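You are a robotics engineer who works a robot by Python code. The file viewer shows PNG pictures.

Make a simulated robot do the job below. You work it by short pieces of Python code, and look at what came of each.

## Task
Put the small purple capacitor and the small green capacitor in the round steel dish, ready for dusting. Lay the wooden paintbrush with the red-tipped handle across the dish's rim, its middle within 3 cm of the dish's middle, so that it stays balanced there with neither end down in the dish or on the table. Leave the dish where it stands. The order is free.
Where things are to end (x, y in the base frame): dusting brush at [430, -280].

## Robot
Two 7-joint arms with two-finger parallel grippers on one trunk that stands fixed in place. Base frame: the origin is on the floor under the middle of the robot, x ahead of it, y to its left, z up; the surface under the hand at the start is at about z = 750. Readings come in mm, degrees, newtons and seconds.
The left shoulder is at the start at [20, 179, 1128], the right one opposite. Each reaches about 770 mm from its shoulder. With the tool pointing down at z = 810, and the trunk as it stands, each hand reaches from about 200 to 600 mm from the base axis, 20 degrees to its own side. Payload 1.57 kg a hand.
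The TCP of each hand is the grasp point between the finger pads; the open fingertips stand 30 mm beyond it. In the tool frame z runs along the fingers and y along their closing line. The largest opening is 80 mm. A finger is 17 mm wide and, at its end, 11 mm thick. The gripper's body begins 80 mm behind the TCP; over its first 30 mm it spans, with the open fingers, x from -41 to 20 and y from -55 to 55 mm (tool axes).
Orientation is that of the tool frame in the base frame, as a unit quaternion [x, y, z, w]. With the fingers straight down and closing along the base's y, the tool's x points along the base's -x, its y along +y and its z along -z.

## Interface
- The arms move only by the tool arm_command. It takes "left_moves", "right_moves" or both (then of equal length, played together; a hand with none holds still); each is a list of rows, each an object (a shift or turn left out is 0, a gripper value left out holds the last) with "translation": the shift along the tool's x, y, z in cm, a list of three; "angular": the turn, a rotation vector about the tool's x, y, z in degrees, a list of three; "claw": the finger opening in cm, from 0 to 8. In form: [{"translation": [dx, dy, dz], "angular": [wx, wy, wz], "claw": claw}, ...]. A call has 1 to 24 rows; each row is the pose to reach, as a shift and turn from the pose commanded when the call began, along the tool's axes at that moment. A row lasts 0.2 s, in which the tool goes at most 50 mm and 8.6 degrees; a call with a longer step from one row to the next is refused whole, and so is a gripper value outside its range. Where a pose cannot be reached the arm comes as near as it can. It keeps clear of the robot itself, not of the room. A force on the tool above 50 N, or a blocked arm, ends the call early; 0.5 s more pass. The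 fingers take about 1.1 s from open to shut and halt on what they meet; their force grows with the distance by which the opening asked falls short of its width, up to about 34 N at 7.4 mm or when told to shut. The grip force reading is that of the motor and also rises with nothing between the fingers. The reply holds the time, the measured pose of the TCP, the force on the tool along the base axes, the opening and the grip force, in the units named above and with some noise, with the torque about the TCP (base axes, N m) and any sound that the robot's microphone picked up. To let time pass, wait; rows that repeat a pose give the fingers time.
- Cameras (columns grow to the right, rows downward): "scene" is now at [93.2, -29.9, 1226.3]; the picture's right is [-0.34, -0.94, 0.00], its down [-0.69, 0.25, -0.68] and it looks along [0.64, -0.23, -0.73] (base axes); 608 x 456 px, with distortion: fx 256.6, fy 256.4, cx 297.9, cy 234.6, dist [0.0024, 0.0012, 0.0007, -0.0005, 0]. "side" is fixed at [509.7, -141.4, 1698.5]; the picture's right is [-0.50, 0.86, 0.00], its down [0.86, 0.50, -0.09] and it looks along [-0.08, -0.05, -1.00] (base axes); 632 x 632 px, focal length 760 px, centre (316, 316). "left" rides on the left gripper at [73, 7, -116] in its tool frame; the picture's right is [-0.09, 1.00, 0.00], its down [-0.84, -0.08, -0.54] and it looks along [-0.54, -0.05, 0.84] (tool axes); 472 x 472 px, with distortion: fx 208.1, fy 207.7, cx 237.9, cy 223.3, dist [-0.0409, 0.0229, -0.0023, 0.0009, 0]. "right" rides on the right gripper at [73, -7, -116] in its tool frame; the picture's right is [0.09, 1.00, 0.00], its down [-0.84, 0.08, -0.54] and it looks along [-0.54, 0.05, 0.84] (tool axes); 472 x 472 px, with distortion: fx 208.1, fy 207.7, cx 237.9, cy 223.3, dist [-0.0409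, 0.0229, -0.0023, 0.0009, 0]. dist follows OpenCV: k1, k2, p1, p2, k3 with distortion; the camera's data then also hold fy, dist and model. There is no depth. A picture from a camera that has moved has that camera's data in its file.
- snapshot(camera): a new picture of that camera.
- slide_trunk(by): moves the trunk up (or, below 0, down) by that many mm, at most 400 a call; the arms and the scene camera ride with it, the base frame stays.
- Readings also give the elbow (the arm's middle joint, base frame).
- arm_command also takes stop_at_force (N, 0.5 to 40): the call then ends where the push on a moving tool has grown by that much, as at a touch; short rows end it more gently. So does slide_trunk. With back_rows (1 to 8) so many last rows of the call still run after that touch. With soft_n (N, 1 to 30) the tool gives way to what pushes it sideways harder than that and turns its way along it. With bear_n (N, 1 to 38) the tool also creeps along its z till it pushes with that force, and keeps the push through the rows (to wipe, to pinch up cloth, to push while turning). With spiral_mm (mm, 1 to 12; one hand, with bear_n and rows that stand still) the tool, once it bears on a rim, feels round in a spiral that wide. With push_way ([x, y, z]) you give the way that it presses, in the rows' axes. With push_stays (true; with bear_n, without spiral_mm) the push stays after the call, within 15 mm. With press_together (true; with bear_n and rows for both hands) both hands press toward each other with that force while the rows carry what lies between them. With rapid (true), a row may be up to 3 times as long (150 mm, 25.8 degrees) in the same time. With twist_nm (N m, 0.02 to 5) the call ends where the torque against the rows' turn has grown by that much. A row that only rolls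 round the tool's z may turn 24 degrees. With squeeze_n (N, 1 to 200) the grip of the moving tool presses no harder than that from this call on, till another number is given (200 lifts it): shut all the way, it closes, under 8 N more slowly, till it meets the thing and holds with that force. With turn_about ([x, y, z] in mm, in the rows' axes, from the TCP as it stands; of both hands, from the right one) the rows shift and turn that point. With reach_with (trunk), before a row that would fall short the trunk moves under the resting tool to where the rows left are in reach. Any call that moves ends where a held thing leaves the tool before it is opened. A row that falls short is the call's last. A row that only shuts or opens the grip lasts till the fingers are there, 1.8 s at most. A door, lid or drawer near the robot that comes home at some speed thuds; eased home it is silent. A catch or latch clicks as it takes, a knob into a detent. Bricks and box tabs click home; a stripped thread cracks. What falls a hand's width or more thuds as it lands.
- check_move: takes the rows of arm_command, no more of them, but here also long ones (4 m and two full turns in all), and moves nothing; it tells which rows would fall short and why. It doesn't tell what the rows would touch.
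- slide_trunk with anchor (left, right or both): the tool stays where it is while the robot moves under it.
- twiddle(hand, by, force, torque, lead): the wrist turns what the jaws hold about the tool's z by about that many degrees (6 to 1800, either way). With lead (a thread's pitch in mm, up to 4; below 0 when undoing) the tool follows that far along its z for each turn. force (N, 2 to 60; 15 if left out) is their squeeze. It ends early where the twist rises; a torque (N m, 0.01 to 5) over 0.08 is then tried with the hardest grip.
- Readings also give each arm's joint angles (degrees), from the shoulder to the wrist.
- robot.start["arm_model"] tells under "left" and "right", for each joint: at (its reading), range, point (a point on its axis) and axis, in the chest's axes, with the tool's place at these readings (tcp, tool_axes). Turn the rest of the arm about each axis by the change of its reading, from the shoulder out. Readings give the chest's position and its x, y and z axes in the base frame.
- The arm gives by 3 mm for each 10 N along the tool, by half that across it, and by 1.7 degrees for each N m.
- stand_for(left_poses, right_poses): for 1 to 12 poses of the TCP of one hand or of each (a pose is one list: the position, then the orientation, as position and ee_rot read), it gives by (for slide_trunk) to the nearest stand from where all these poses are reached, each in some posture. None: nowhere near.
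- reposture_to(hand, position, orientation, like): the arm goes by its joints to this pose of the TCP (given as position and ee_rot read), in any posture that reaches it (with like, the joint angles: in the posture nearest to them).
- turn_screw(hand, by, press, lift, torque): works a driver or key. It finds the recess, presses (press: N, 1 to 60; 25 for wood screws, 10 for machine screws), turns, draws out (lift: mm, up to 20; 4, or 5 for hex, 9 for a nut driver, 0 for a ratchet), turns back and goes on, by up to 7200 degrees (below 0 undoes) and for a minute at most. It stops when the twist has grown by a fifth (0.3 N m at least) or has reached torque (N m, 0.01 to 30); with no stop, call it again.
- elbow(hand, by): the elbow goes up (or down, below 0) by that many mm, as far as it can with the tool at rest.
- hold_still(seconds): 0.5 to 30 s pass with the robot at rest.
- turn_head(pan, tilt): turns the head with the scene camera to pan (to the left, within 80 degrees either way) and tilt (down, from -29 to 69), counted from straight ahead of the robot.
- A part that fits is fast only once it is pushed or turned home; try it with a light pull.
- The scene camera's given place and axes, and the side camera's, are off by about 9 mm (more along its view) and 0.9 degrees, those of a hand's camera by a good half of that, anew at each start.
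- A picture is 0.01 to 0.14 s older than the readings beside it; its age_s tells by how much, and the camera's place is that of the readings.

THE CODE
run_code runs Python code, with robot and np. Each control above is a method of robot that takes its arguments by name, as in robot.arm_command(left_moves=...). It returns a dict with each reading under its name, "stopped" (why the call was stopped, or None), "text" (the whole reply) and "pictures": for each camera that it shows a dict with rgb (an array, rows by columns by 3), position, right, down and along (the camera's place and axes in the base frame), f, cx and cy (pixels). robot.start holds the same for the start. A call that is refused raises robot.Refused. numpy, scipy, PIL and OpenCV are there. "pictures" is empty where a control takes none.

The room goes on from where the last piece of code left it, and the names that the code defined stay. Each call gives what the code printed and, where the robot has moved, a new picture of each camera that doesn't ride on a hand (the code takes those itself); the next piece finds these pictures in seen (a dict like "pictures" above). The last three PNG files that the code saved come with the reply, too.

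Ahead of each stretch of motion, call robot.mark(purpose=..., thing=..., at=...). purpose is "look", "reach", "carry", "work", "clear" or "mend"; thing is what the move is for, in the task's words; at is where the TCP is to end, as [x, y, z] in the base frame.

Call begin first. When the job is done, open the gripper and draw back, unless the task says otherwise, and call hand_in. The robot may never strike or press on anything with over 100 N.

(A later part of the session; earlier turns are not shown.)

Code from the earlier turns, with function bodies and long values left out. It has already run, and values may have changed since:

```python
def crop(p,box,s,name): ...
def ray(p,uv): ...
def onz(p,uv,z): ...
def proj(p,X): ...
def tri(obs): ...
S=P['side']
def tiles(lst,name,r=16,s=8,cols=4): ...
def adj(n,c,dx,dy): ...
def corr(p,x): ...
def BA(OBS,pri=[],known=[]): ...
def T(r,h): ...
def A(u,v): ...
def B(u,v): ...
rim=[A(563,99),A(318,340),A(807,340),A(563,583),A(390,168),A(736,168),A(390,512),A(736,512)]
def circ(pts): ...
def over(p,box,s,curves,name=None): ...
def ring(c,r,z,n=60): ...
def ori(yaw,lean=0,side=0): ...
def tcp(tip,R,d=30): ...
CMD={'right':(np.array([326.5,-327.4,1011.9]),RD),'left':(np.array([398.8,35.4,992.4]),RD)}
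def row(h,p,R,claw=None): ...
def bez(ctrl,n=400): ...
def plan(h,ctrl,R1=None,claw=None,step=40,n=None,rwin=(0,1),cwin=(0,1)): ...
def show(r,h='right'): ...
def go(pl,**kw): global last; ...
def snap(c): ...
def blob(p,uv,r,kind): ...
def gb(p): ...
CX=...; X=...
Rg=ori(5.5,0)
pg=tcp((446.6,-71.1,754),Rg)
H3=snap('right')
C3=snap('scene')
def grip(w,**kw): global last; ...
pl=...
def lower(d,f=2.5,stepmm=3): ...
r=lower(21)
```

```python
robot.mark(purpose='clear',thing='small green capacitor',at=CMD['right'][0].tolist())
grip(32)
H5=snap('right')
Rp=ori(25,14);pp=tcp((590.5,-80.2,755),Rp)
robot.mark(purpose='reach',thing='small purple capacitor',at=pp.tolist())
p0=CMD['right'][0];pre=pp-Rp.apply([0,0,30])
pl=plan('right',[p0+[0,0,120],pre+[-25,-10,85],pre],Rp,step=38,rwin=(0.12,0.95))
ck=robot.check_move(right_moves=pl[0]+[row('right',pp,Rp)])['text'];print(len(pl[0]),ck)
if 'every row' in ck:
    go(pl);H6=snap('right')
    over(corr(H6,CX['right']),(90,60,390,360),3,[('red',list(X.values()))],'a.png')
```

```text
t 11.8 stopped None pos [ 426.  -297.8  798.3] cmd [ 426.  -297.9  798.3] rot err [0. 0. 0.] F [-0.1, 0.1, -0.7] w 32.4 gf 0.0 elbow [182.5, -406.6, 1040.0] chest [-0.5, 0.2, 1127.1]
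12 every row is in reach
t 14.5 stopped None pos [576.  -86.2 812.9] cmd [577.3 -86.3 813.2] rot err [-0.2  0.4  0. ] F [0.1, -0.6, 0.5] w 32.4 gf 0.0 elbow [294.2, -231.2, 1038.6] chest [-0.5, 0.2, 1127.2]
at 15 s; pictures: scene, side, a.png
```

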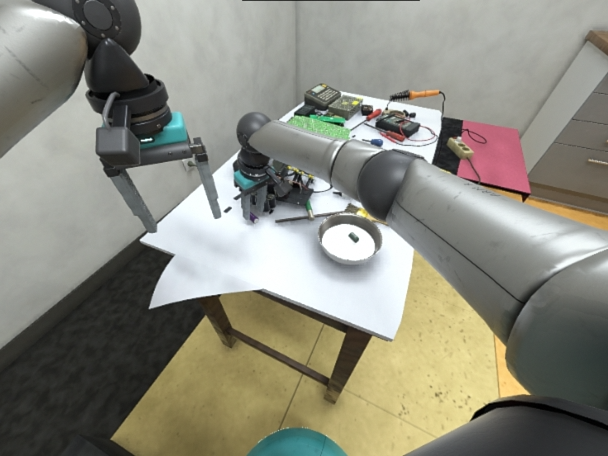

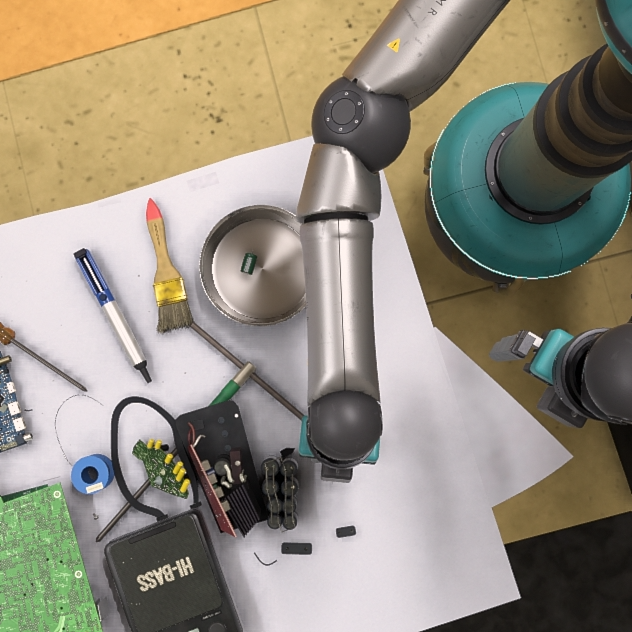

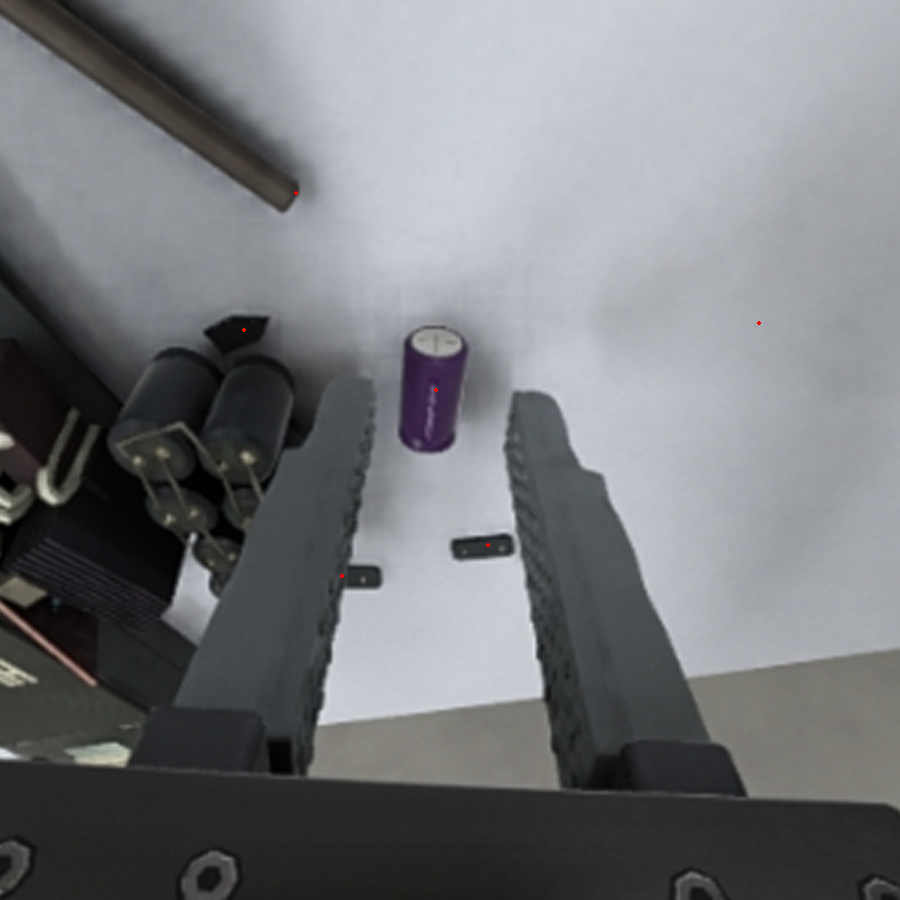

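```python
pp=pp+Rp.apply([-1.5,-1.5,0]);pp[2]=784.0
robot.mark(purpose='reach',thing='small purple capacitor',at=pp.tolist())
r=go(plan('right',[pp],n=3))
if not r['stopped'] and abs(r['right_force'][2])<4:
    r=grip(0,squeeze_n=14)
    H7=snap('right');crop(H7,(150,110,330,290),5,'b.png')
    if 13<r['right_grip_width']<21:
        Rd=ori(25,14);pd=tcp((414,-255,769),Rd)
        robot.mark(purpose='carry',thing='small purple capacitor',at=pd.tolist())
        pl=plan('right',[pp+[-22,-8,115],pd+[0,0,120],pd+[0,0,6]],Rd,step=38)
        ck=robot.check_move(right_moves=pl[0])['text'];print(len(pl[0]),ck)
        if 'every row' in ck:
            go(pl);H8=snap('right')
            over(corr(H8,CX['right']),(0,0,472,472),2,[('red',list(X.values())),('lime',ring((423.2,-278.7),74,794.5))],'a.png')
```

```text
t 15.5 stopped None pos [586.3 -83.3 782.7] cmd [585.9 -84.  784. ] rot err [-0.1  0.3  0.1] F [0.1, 0.2, -1.0] w 32.4 gf 0.1 elbow [295.0, -206.2, 1033.7] chest [-0.5, 0.2, 1127.2]
t 16.9 stopped None pos [586.3 -83.8 782.8] cmd [585.9 -84.  784. ] rot err [-0.1  0.3 -0. ] F [0.2, 0.2, 0.5] w 17.1 gf 12.0 elbow [294.7, -209.9, 1029.4] chest [-0.5, 0.2, 1127.2]
12 every row is in reach
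t 19.7 stopped None pos [ 407.1 -257.9  803.7] cmd [ 407.4 -258.1  804.1] rot err [-0.   0.3 -0. ] F [0.7, 0.4, 0.4] w 17.0 gf 12.1 elbow [139.7, -432.6, 1043.6] chest [-0.5, 0.2, 1127.0]
at 20 s; pictures: scene, side, b.png, a.png
```

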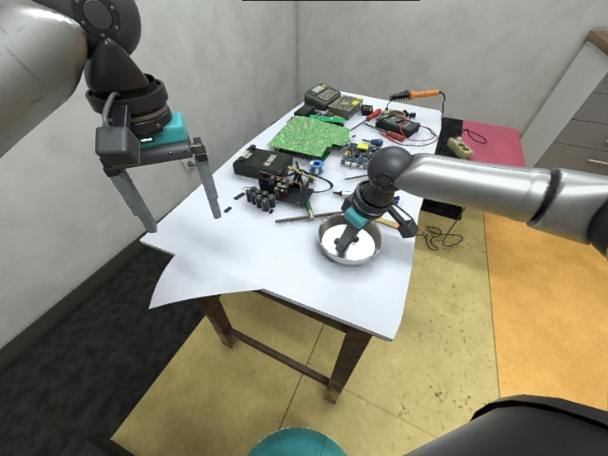

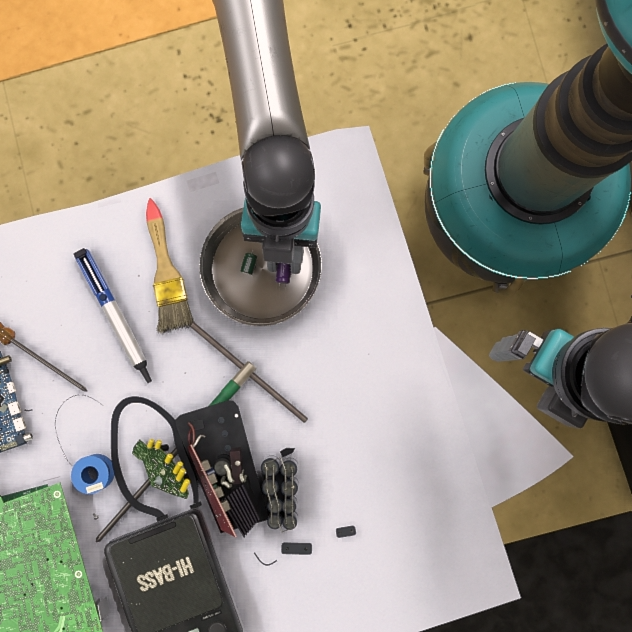

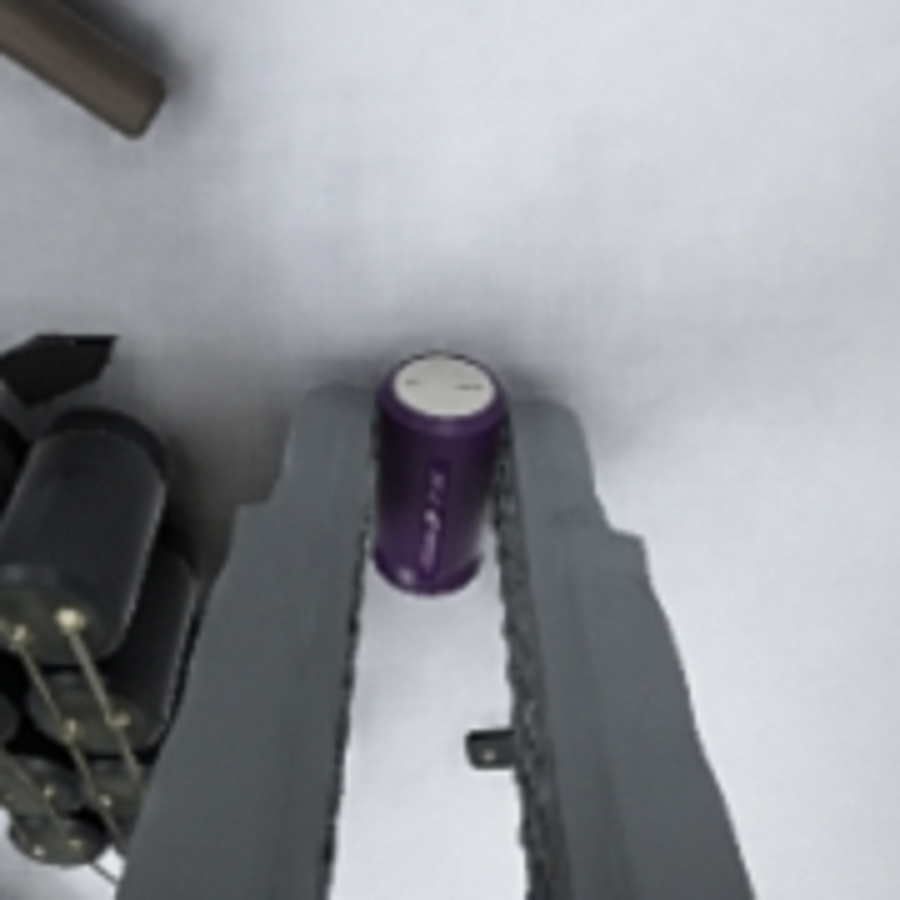

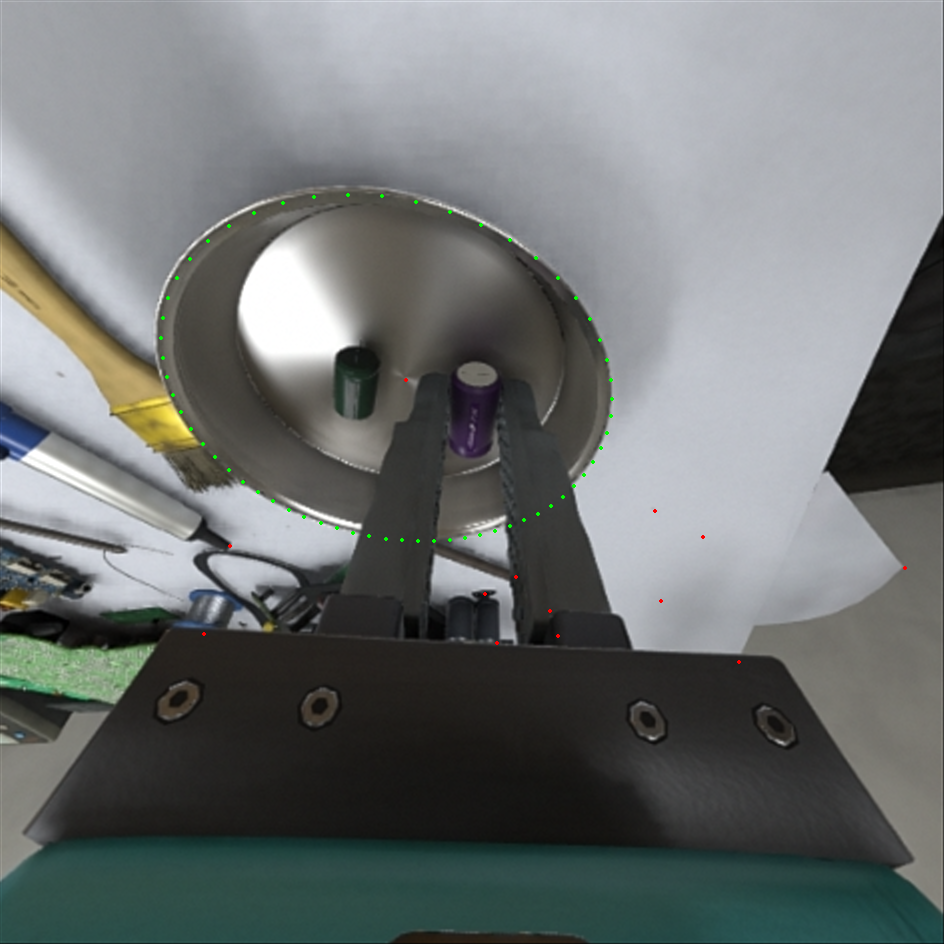

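```python
r=lower(15)
if r['stopped'] and r['right_position'][2]<801:
    robot.mark(purpose='clear',thing='small purple capacitor',at=CMD['right'][0].tolist())
    grip(32)
    Sc=corr(S,CX['side'])
    nk=(onz(Sc,A(146,300),758)+onz(Sc,A(193,292),758))/2;print(nk)
    Rb=ori(42.5,0);pb=tcp((nk[0]-1.5,nk[1]-1.5,754),Rb)
    robot.mark(purpose='reach',thing='wooden paintbrush',at=pb.tolist())
    p0=CMD['right'][0];pre=pb+[0,0,35]
    pl=plan('right',[p0+[-8,-4,105],pre+[0,0,75],pre],Rb,step=36,rwin=(0.12,0.95))
    ck=robot.check_move(right_moves=pl[0]+[row('right',pb,Rb)])['text'];print(len(pl[0]),ck)
    if 'every row' in ck:
        go(pl);H9=snap('right')
        over(corr(H9,CX['right']),(0,0,472,472),2,[('red',list(X.values())+[nk]),('lime',ring((423.2,-278.7),74,794.5))],'a.png')
        crop(H9,(140,50,360,290),4,'b.png')
```

```text
t 21.1 stopped stopped in row 4 (right hand): the force on the tool changed by as much as was asked; the commanded pose now lies on the row's line, as far along as the tool got pos [ 407.4 -256.3  798.4] cmd [ 407.4 -256.3  798.4] rot err [0. 0. 0.] F [0.4, -0.1, 1.0] w 17.0 gf 12.0 elbow [140.5, -428.6, 1040.5] chest [-0.5, 0.2, 1127.0]
t 22.0 stopped None pos [ 406.4 -257.9  797.8] cmd [ 407.4 -256.3  798.4] rot err [0. 0. 0.] F [0.7, -0.1, -0.9] w 32.4 gf 0.1 elbow [141.9, -432.4, 1041.0] chest [-0.5, 0.2, 1127.0]
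[ 471.1 -398.1  758. ]
9 every row is in reach
t 24.3 stopped None pos [ 468.3 -401.4  817.1] cmd [ 469.6 -399.6  819. ] rot err [-0.2 -0.2  0.3] F [0.3, 0.5, 0.5] w 32.4 gf 0.1 elbow [199.1, -398.5, 1054.3] chest [-0.5, 0.2, 1127.0]
at 24 s; pictures: scene, side, a.png, b.png
```

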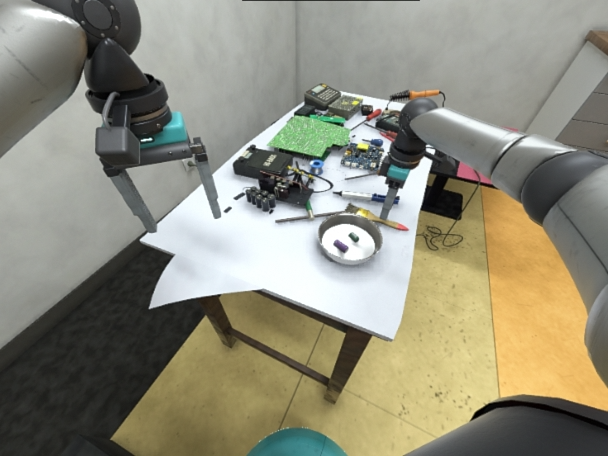

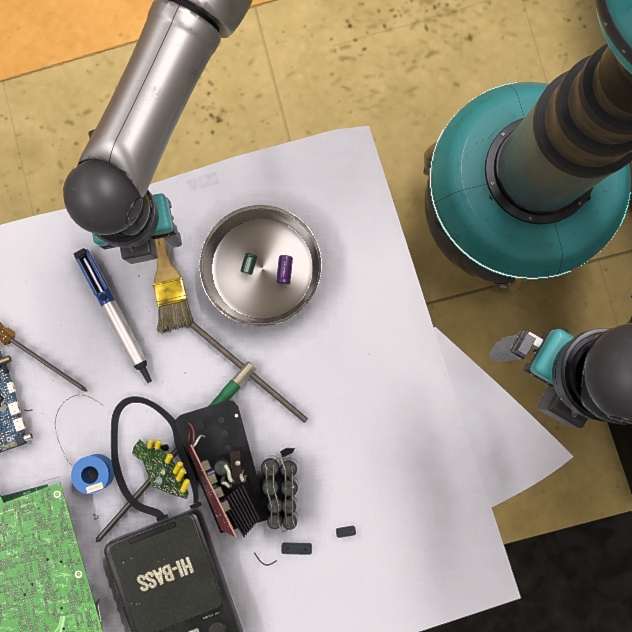

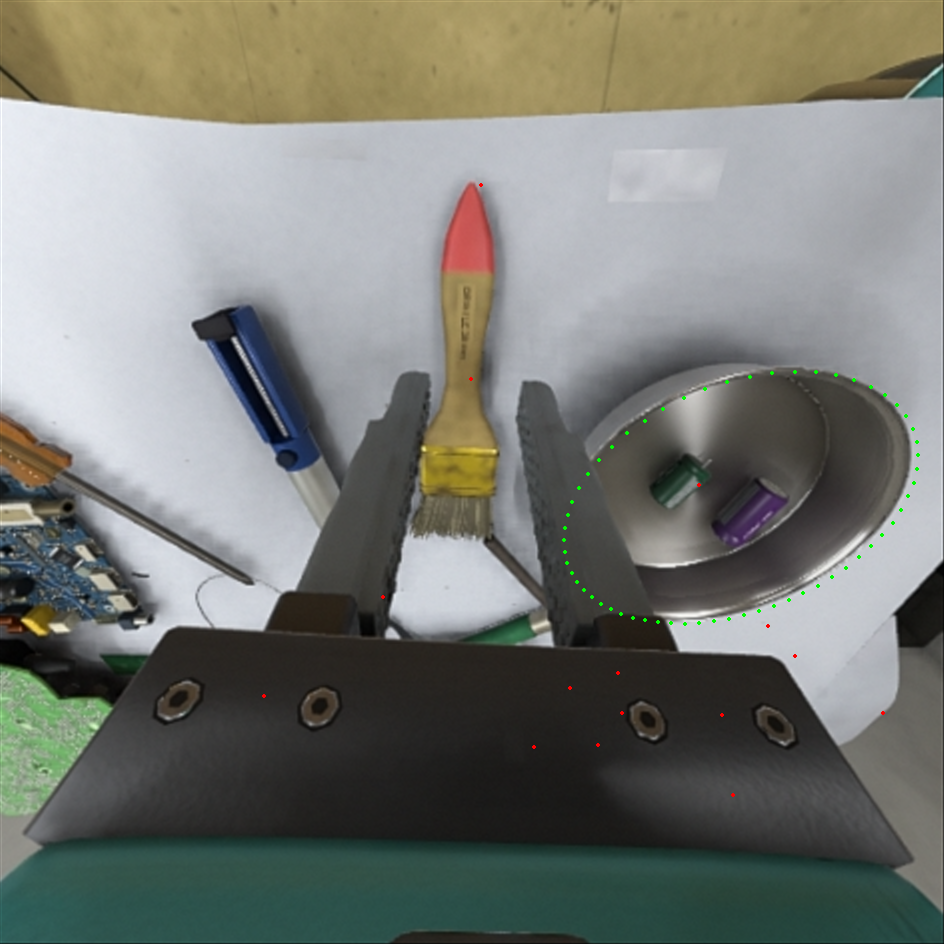

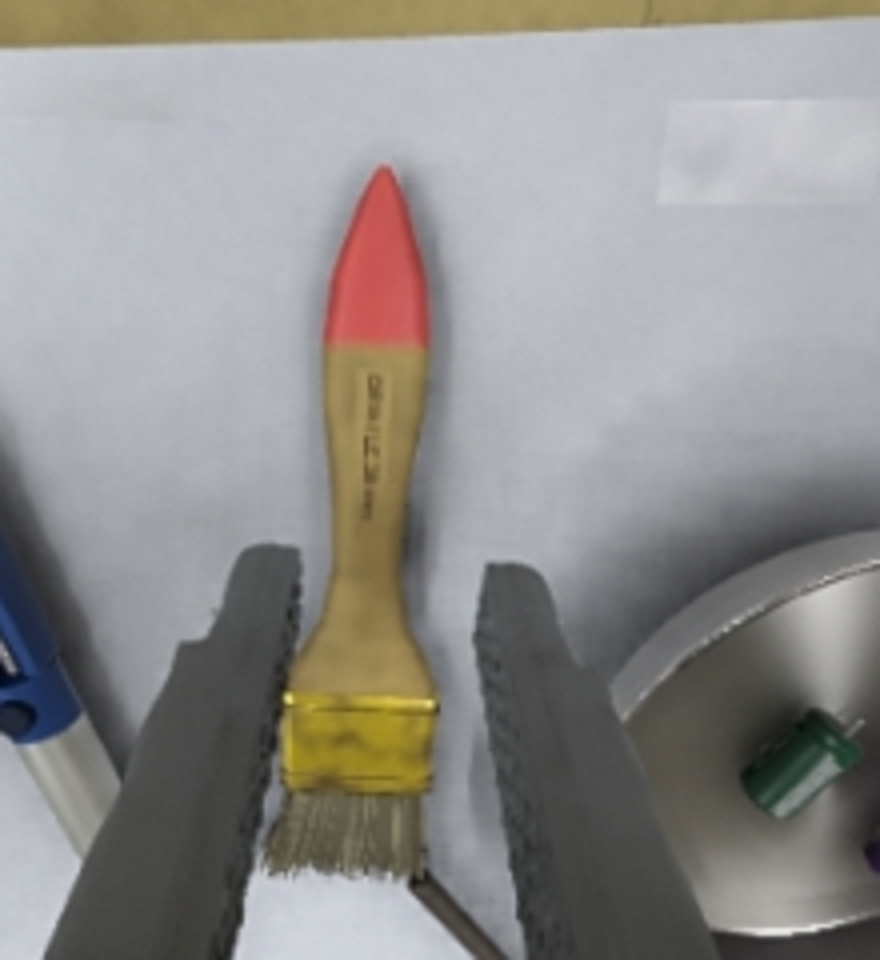

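```python
def Bq(u,v): return (140+(u+.5)/4-.5,50+(v+.5)/4-.5)
r9=last;pm,Rm=T(r9,'right');Hc=corr(H9,CX['right'])
print('cam in tool',Rm.inv().apply(H9['position']-pm))
def intool(p,uv,zt,pm,Rm):
    o,r=ray(p,uv);o=Rm.inv().apply(o-pm);r=Rm.inv().apply(r);return o+r*(zt-o[2])/r[2]
for n,q in [('fL',Bq(299,549)),('fR',Bq(486,565)),('fRfar',Bq(474,638))]: print(n,intool(Hc,q,30,pm,Rm))
for n,q,a in [('tip',Bq(385,165),A(121,71)),('red',Bq(377,346),A(138,158)),('neck',Bq(368,560),A(169,296)),('ferrT',Bq(361,697),A(191,401)),('ferrB',Bq(357,791),A(210,493)),('end',Bq(345,873),A(222,597))]:
    W=onz(Hc,q,760);print(n,W,Rm.inv().apply(W-pm),onz(Sc,a,760),tri([(Hc,q),(Sc,a)]))
for z in (793,796,799):
    print(z,circ([onz(Sc,q,z) for q in rim]),circ([onz(Hc,(u/2,v/2),z) for u,v in [(600,452),(650,412),(720,380),(790,368),(860,381),(905,420),(911,470),(885,525),(830,570),(760,603),(690,619)]]))
```

```text
cam in tool [  71.7   -6.  -115.9]
fL [  9.5 -15.7  30. ]
fR [ 9.3 19.2 30. ]
fRfar [-6.3 19.1 30. ]
tip [ 419.1 -452.7  760. ] [71.1 -5.1 56.9] [ 417.5 -448.7  760. ] (array([ 417.8, -452.3,  750.1]), [1.4, 1.4])
red [ 440.6 -432.   760. ] [41.3 -4.2 57. ] [ 438.6 -429.3  760. ] (array([ 439.7, -431. ,  756.8]), [1.5, 1.5])
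neck [ 472.8 -400.9  760. ] [-3.4 -2.8 57.1] [ 471.2 -397.7  760. ] (array([ 472.4, -399.3,  757.1]), [1.5, 1.5])
ferrT [ 499.2 -376.   760. ] [-39.8  -2.   57.2] [ 496.1 -374.2  760. ] (array([ 497.5, -375.2,  760.3]), [1.7, 1.7])
ferrB [ 520.7 -355.3  760. ] [-69.6  -1.2  57.3] [ 517.9 -353.9  760. ] (array([ 519.1, -354.7,  760.4]), [1.5, 1.5])
end [ 544.3 -336.   760. ] [-100.1   -2.8   57.4] [ 543.8 -333.5  760. ] (array([ 544.6, -334.5,  758.5]), [1.0, 1.0])
793 (array([ 422.9, -278.9]), np.float64(74.34834735048322)) (array([ 422.6, -280.6]), np.float64(73.09942506309802))
796 (array([ 423.2, -278.5]), np.float64(74.10409602801057)) (array([ 422.5, -284.4]), np.float64(71.507425925087))
799 (array([ 423.5, -278. ]), np.float64(73.85984470554041)) (array([ 422.4, -288.1]), np.float64(69.91542678707617))
at 24 s; pictures: none, as the robot has not moved
```

```python
p0,R0=CMD['right']
Rb=ori(43.8,0);pb=p0+R0.apply([-2,-4.3,0]);pb[2]=782.7
robot.mark(purpose='reach',thing='wooden paintbrush',at=pb.tolist())
r=go(plan('right',[pb+[0,0,18],pb],Rb,n=4))
H10=snap('right');crop(H10,(140,0,360,300),3,'a.png')
if not r['stopped'] and abs(r['right_force'][2])<4:
    r11=grip(0,squeeze_n=25)
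    H11=snap('right');crop(H11,(140,0,360,300),3,'b.png')
```

```text
t 25.4 stopped None pos [ 472.9 -403.9  782.9] cmd [ 474.  -401.4  782.7] rot err [-0.2 -0.1  0.2] F [0.1, 0.2, -0.2] w 32.4 gf 0.0 elbow [208.0, -386.1, 1042.1] chest [-0.5, 0.2, 1127.0]
t 26.9 stopped None pos [ 472.9 -403.9  782.9] cmd [ 474.  -401.4  782.7] rot err [-0.2 -0.1  0.2] F [0.2, 0.2, 0.2] w 16.4 gf 19.7 elbow [208.0, -386.1, 1042.1] chest [-0.5, 0.2, 1127.0]
at 27 s; pictures: scene, side, a.png, b.png
```

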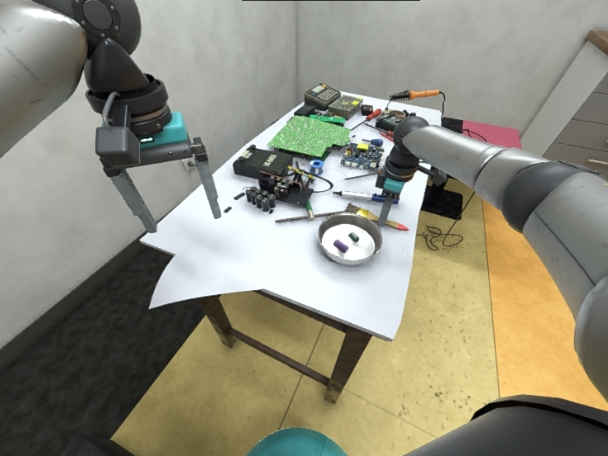

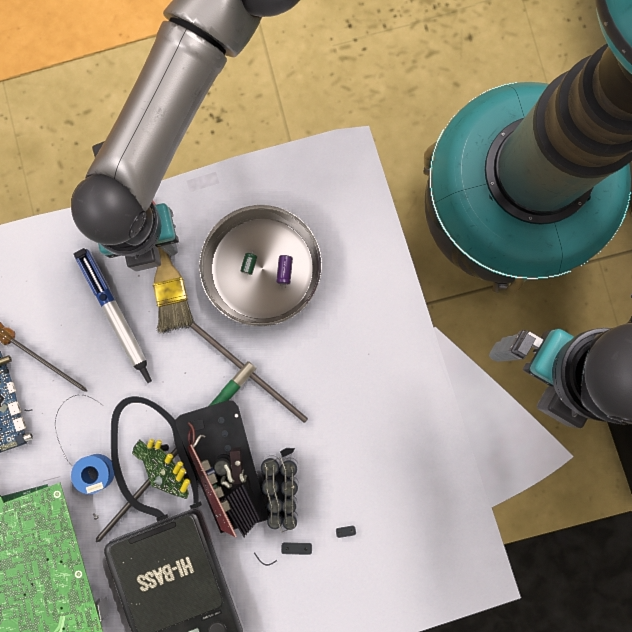

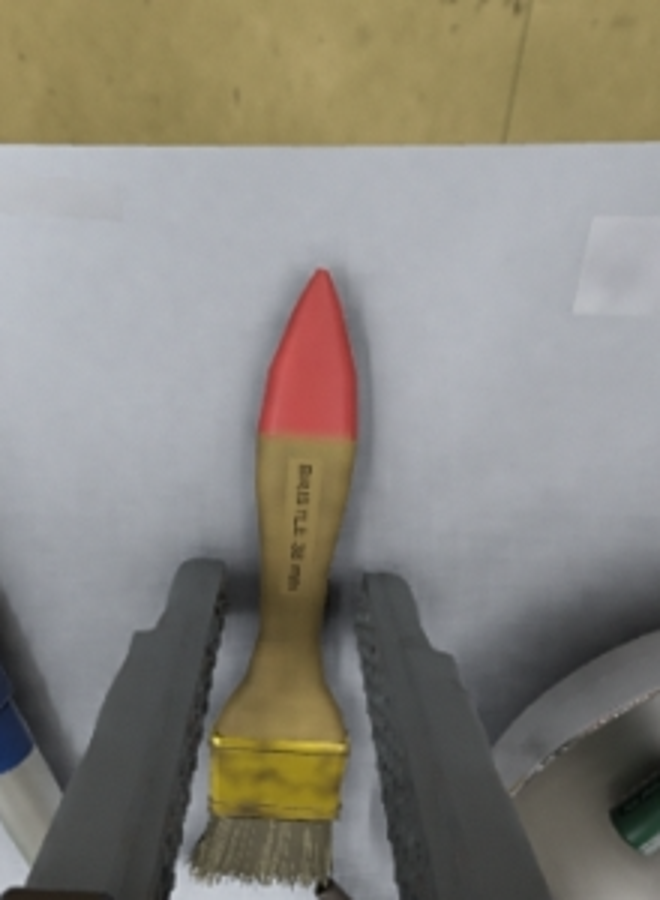

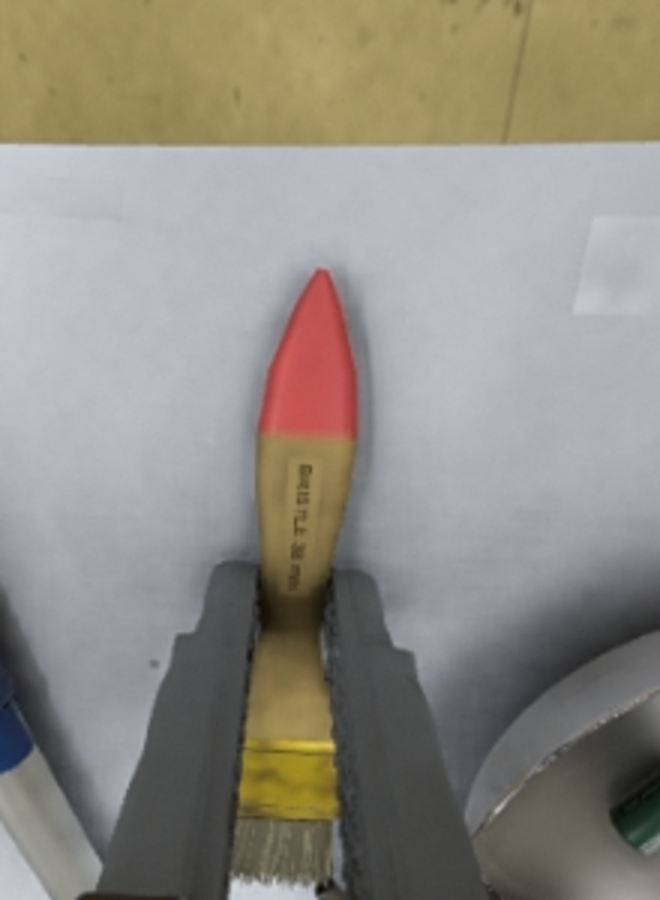

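```python
pe=np.array([416,-290,824.]);p0=CMD['right'][0]
robot.mark(purpose='carry',thing='wooden paintbrush',at=pe.tolist())
pl=plan('right',[p0+[0,0,65],p0+[0,0,105],pe+[0,0,50],pe+[0,0,11]],Rb,step=27)
ck=robot.check_move(right_moves=pl[0])['text'];print(len(pl[0]),ck)
if 'every row' in ck:
    r12=go(pl);H12=snap('right');C12=snap('scene');L12=snap('left')
    crop(H12,(100,60,380,330),3.5,'a.png');crop(C12,(300,190,400,280),9,'b.png');crop(L12,(0,110,130,250),7,'c.png')
```

```text
10 every row is in reach
t 29.4 stopped None pos [ 415.7 -292.4  833.9] cmd [ 416. -290.  835.] rot err [-0.1 -0.1  0.2] F [-0.2, 0.9, -0.5] w 16.4 gf 20.3 elbow [175.9, -412.3, 1052.0] chest [-0.5, 0.2, 1127.3]
at 29 s; pictures: scene, side, a.png, b.png, c.png
```

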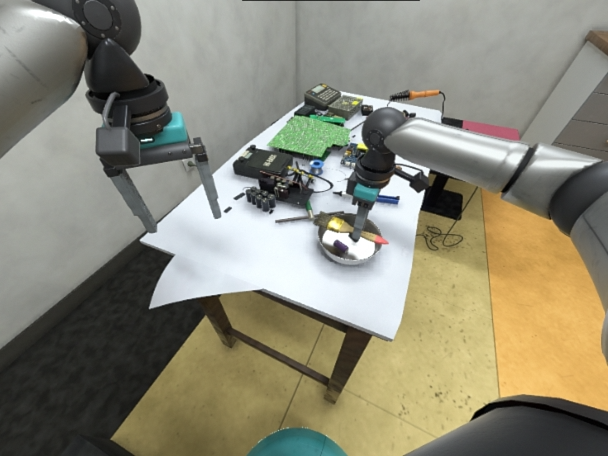

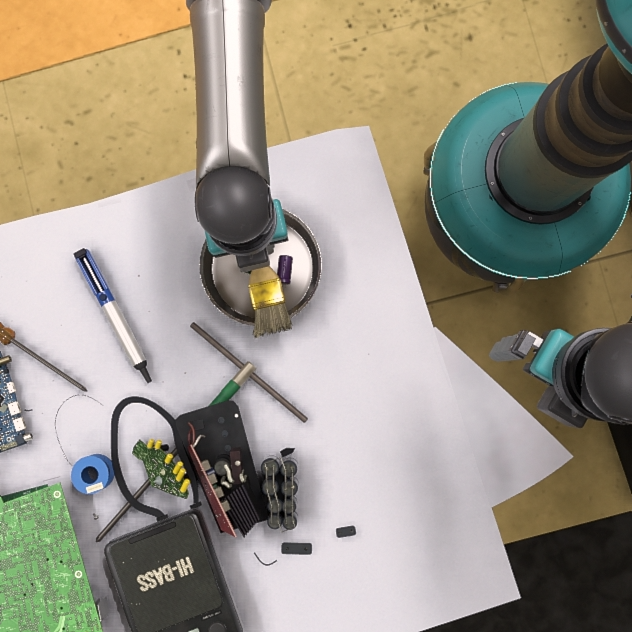

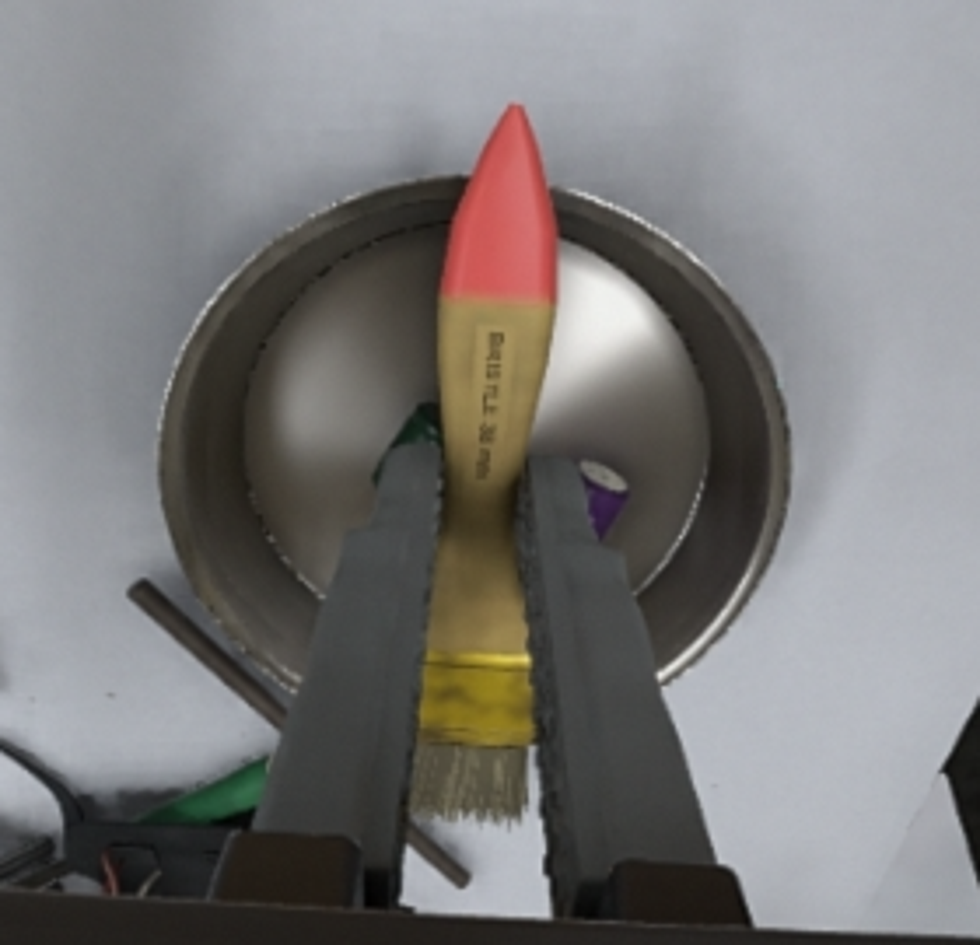

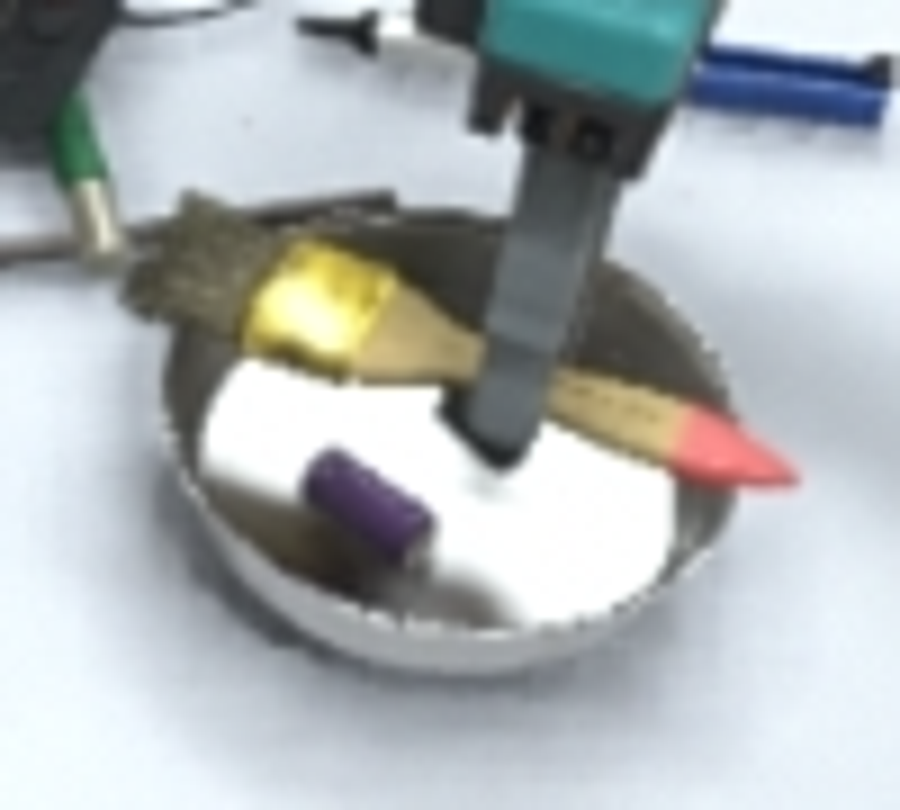

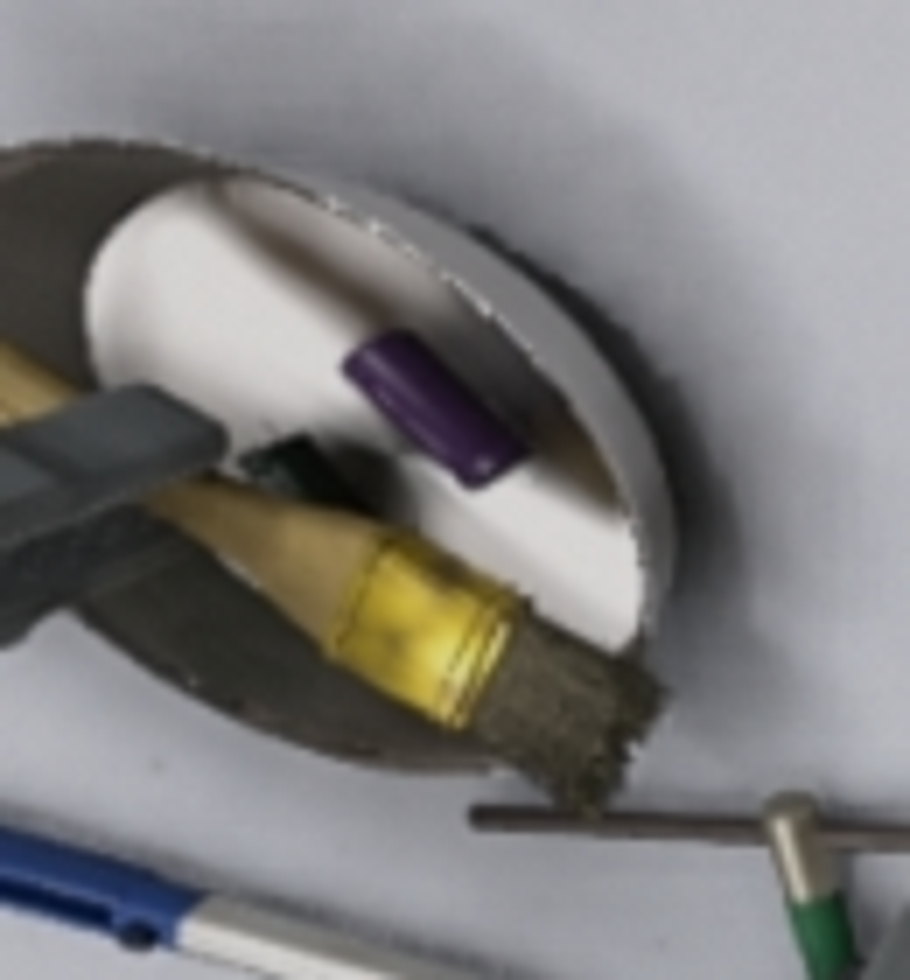

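```python
S12=seen['side'];Hc=corr(H12,CX['right'])
def Dq(u,v): return (100+(u+.5)/3.5-.5,60+(v+.5)/3.5-.5)
c,rr=circ([onz(Hc,Dq(*q),793) for q in [(300,688),(220,630),(170,545),(159,460),(185,360),(250,265),(340,202),(440,176),(570,189),(670,238),(750,325),(790,440),(775,555),(725,635),(665,685)]])
t=onz(Hc,Dq(516,104),805);print(c,rr,t,np.linalg.norm(t[:2]-c)-rr)
e=onz(Hc,Dq(468,818),808);print(e,np.linalg.norm(e[:2]-c)-rr)
e=onz(Sc,(273,334),809);print(e,np.linalg.norm(e[:2]-[422.9,-278.9])-74.3)
crop(S12,(200,240,330,350),7,'a.png')
```

```text
[ 424.5 -282. ] 74.85889502855615 [ 361.8 -341.8  805. ] 11.768240437621031
[ 486.2 -215.6  808. ] 15.791391254338706
[ 488.2 -220.7  809. ] 13.173763380472778
at 29 s; pictures: a.png
```

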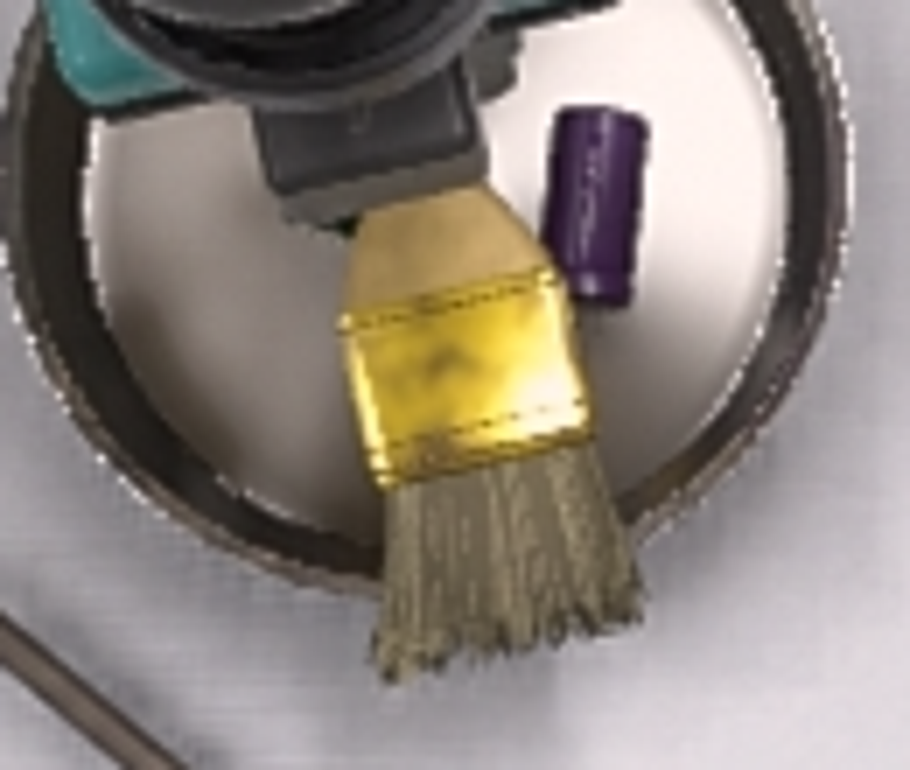

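```python
r13=lower(17.5,f=2.0,stepmm=2.5);print(r13['right_ft_torque'])
H13=snap('right');C13=snap('scene');L13=snap('left')
crop(H13,(100,60,380,330),3.5,'a.png');crop(C13,(300,190,400,280),9,'b.png');crop(L13,(0,110,130,250),7,'c.png')
```

```text
t 31.1 stopped stopped in row 6 (right hand): the force on the tool changed by as much as was asked; the commanded pose now lies on the row's line, as far along as the tool got pos [ 416.1 -292.8  823.1] cmd [ 416.1 -292.8  823.1] rot err [0. 0. 0.] F [0.4, 0.5, 0.8] w 16.4 gf 19.9 elbow [174.8, -416.5, 1047.2] chest [-0.6, 0.2, 1127.3]
[-0.01, -0.01, 0.01]
at 31 s; pictures: scene, side, a.png, b.png, c.png
```

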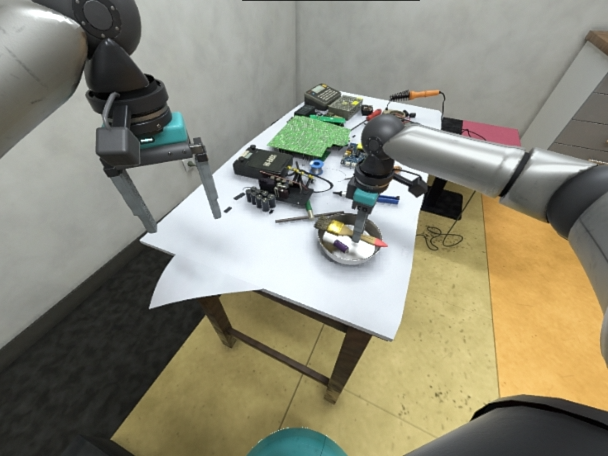

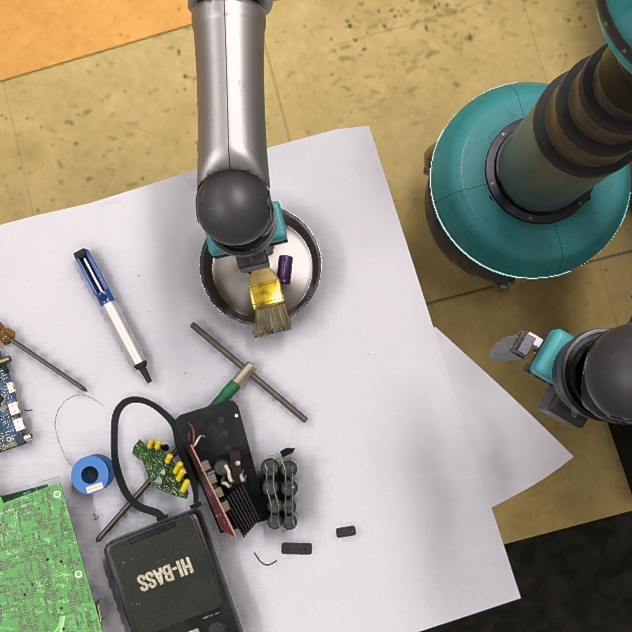

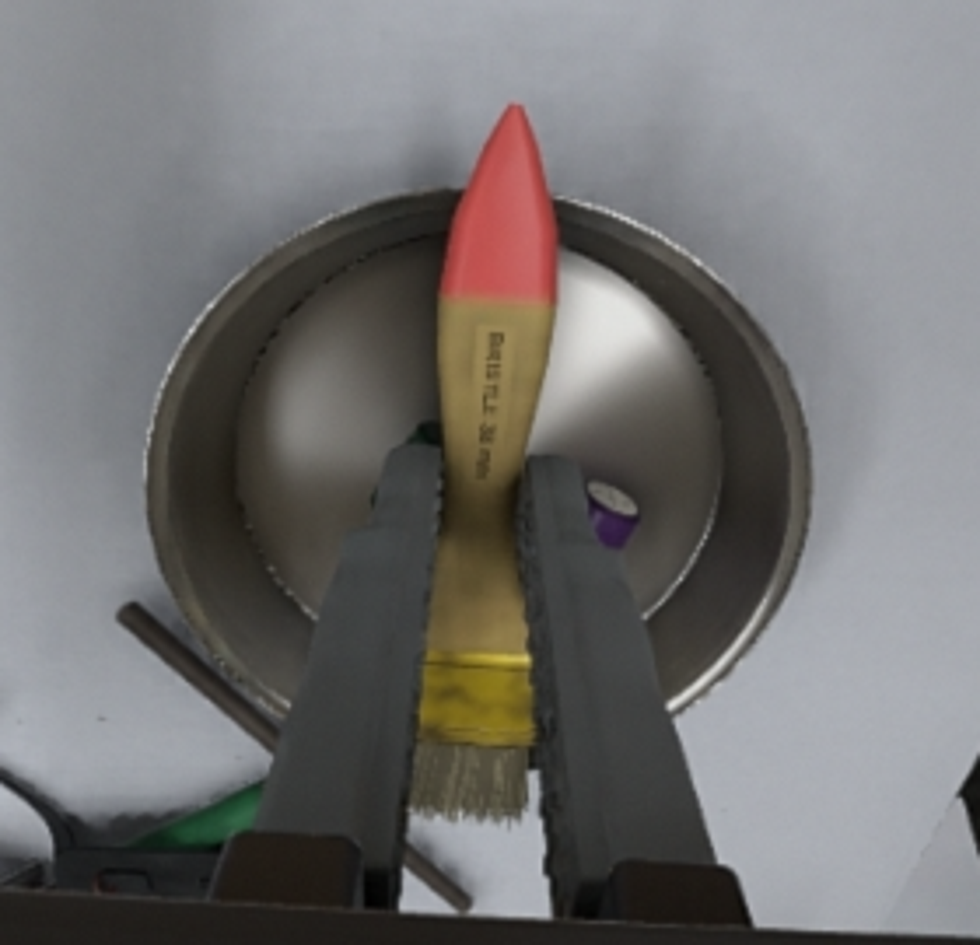

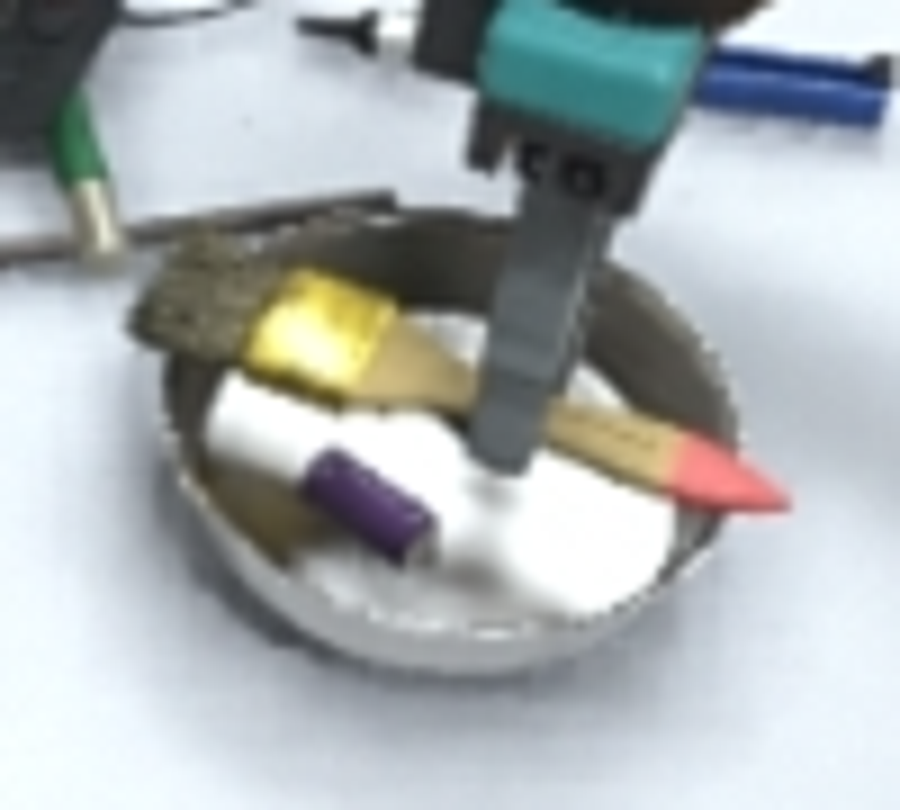

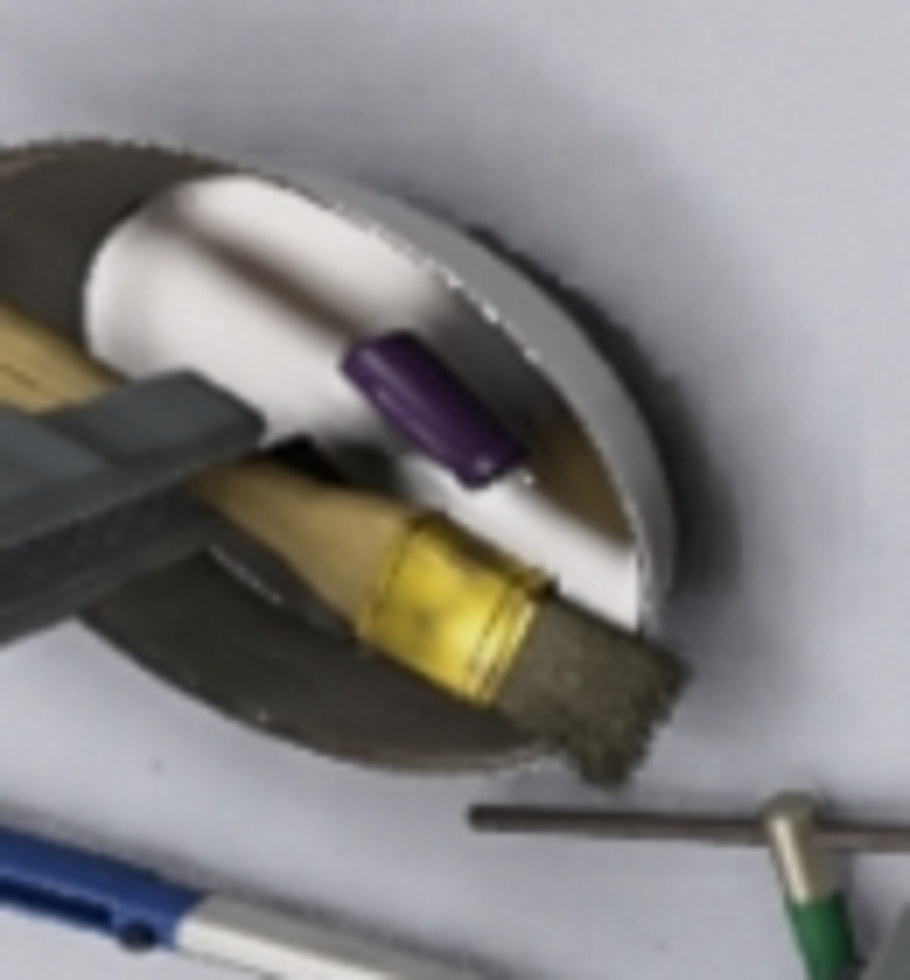

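```python
p0=CMD['right'][0];pf=np.array([360,-325,945.])
robot.mark(purpose='clear',thing='wooden paintbrush',at=pf.tolist())
grip(42)
H14=snap('right');crop(H14,(100,60,380,330),3.5,'a.png')
pl=plan('right',[p0+[0,0,80],pf],None,(42,80),step=32,cwin=(0.2,1))
ck=robot.check_move(right_moves=pl[0])['text'];print(len(pl[0]),ck)
if 'every row' in ck:
    go(pl)
    crop(snap('scene'),(300,190,400,280),9,'b.png');crop(snap('side'),(170,170,350,350),5,'c.png')
```

```text
t 31.9 stopped None pos [ 416.  -292.9  823. ] cmd [ 416.1 -292.8  823.1] rot err [0. 0. 0.] F [-0.1, -0.2, 0.0] w 42.2 gf 0.0 elbow [174.8, -416.5, 1047.2] chest [-0.5, 0.2, 1127.3]
6 every row is in reach
t 33.5 stopped None pos [ 358.7 -324.1  943.9] cmd [ 360. -325.  945.] rot err [ 0.2 -0.4  0. ] F [0.2, 0.0, -0.2] w 80.1 gf 0.0 elbow [123.5, -451.9, 1097.8] chest [-0.5, 0.2, 1127.3]
at 34 s; pictures: scene, side, a.png, b.png, c.png
```

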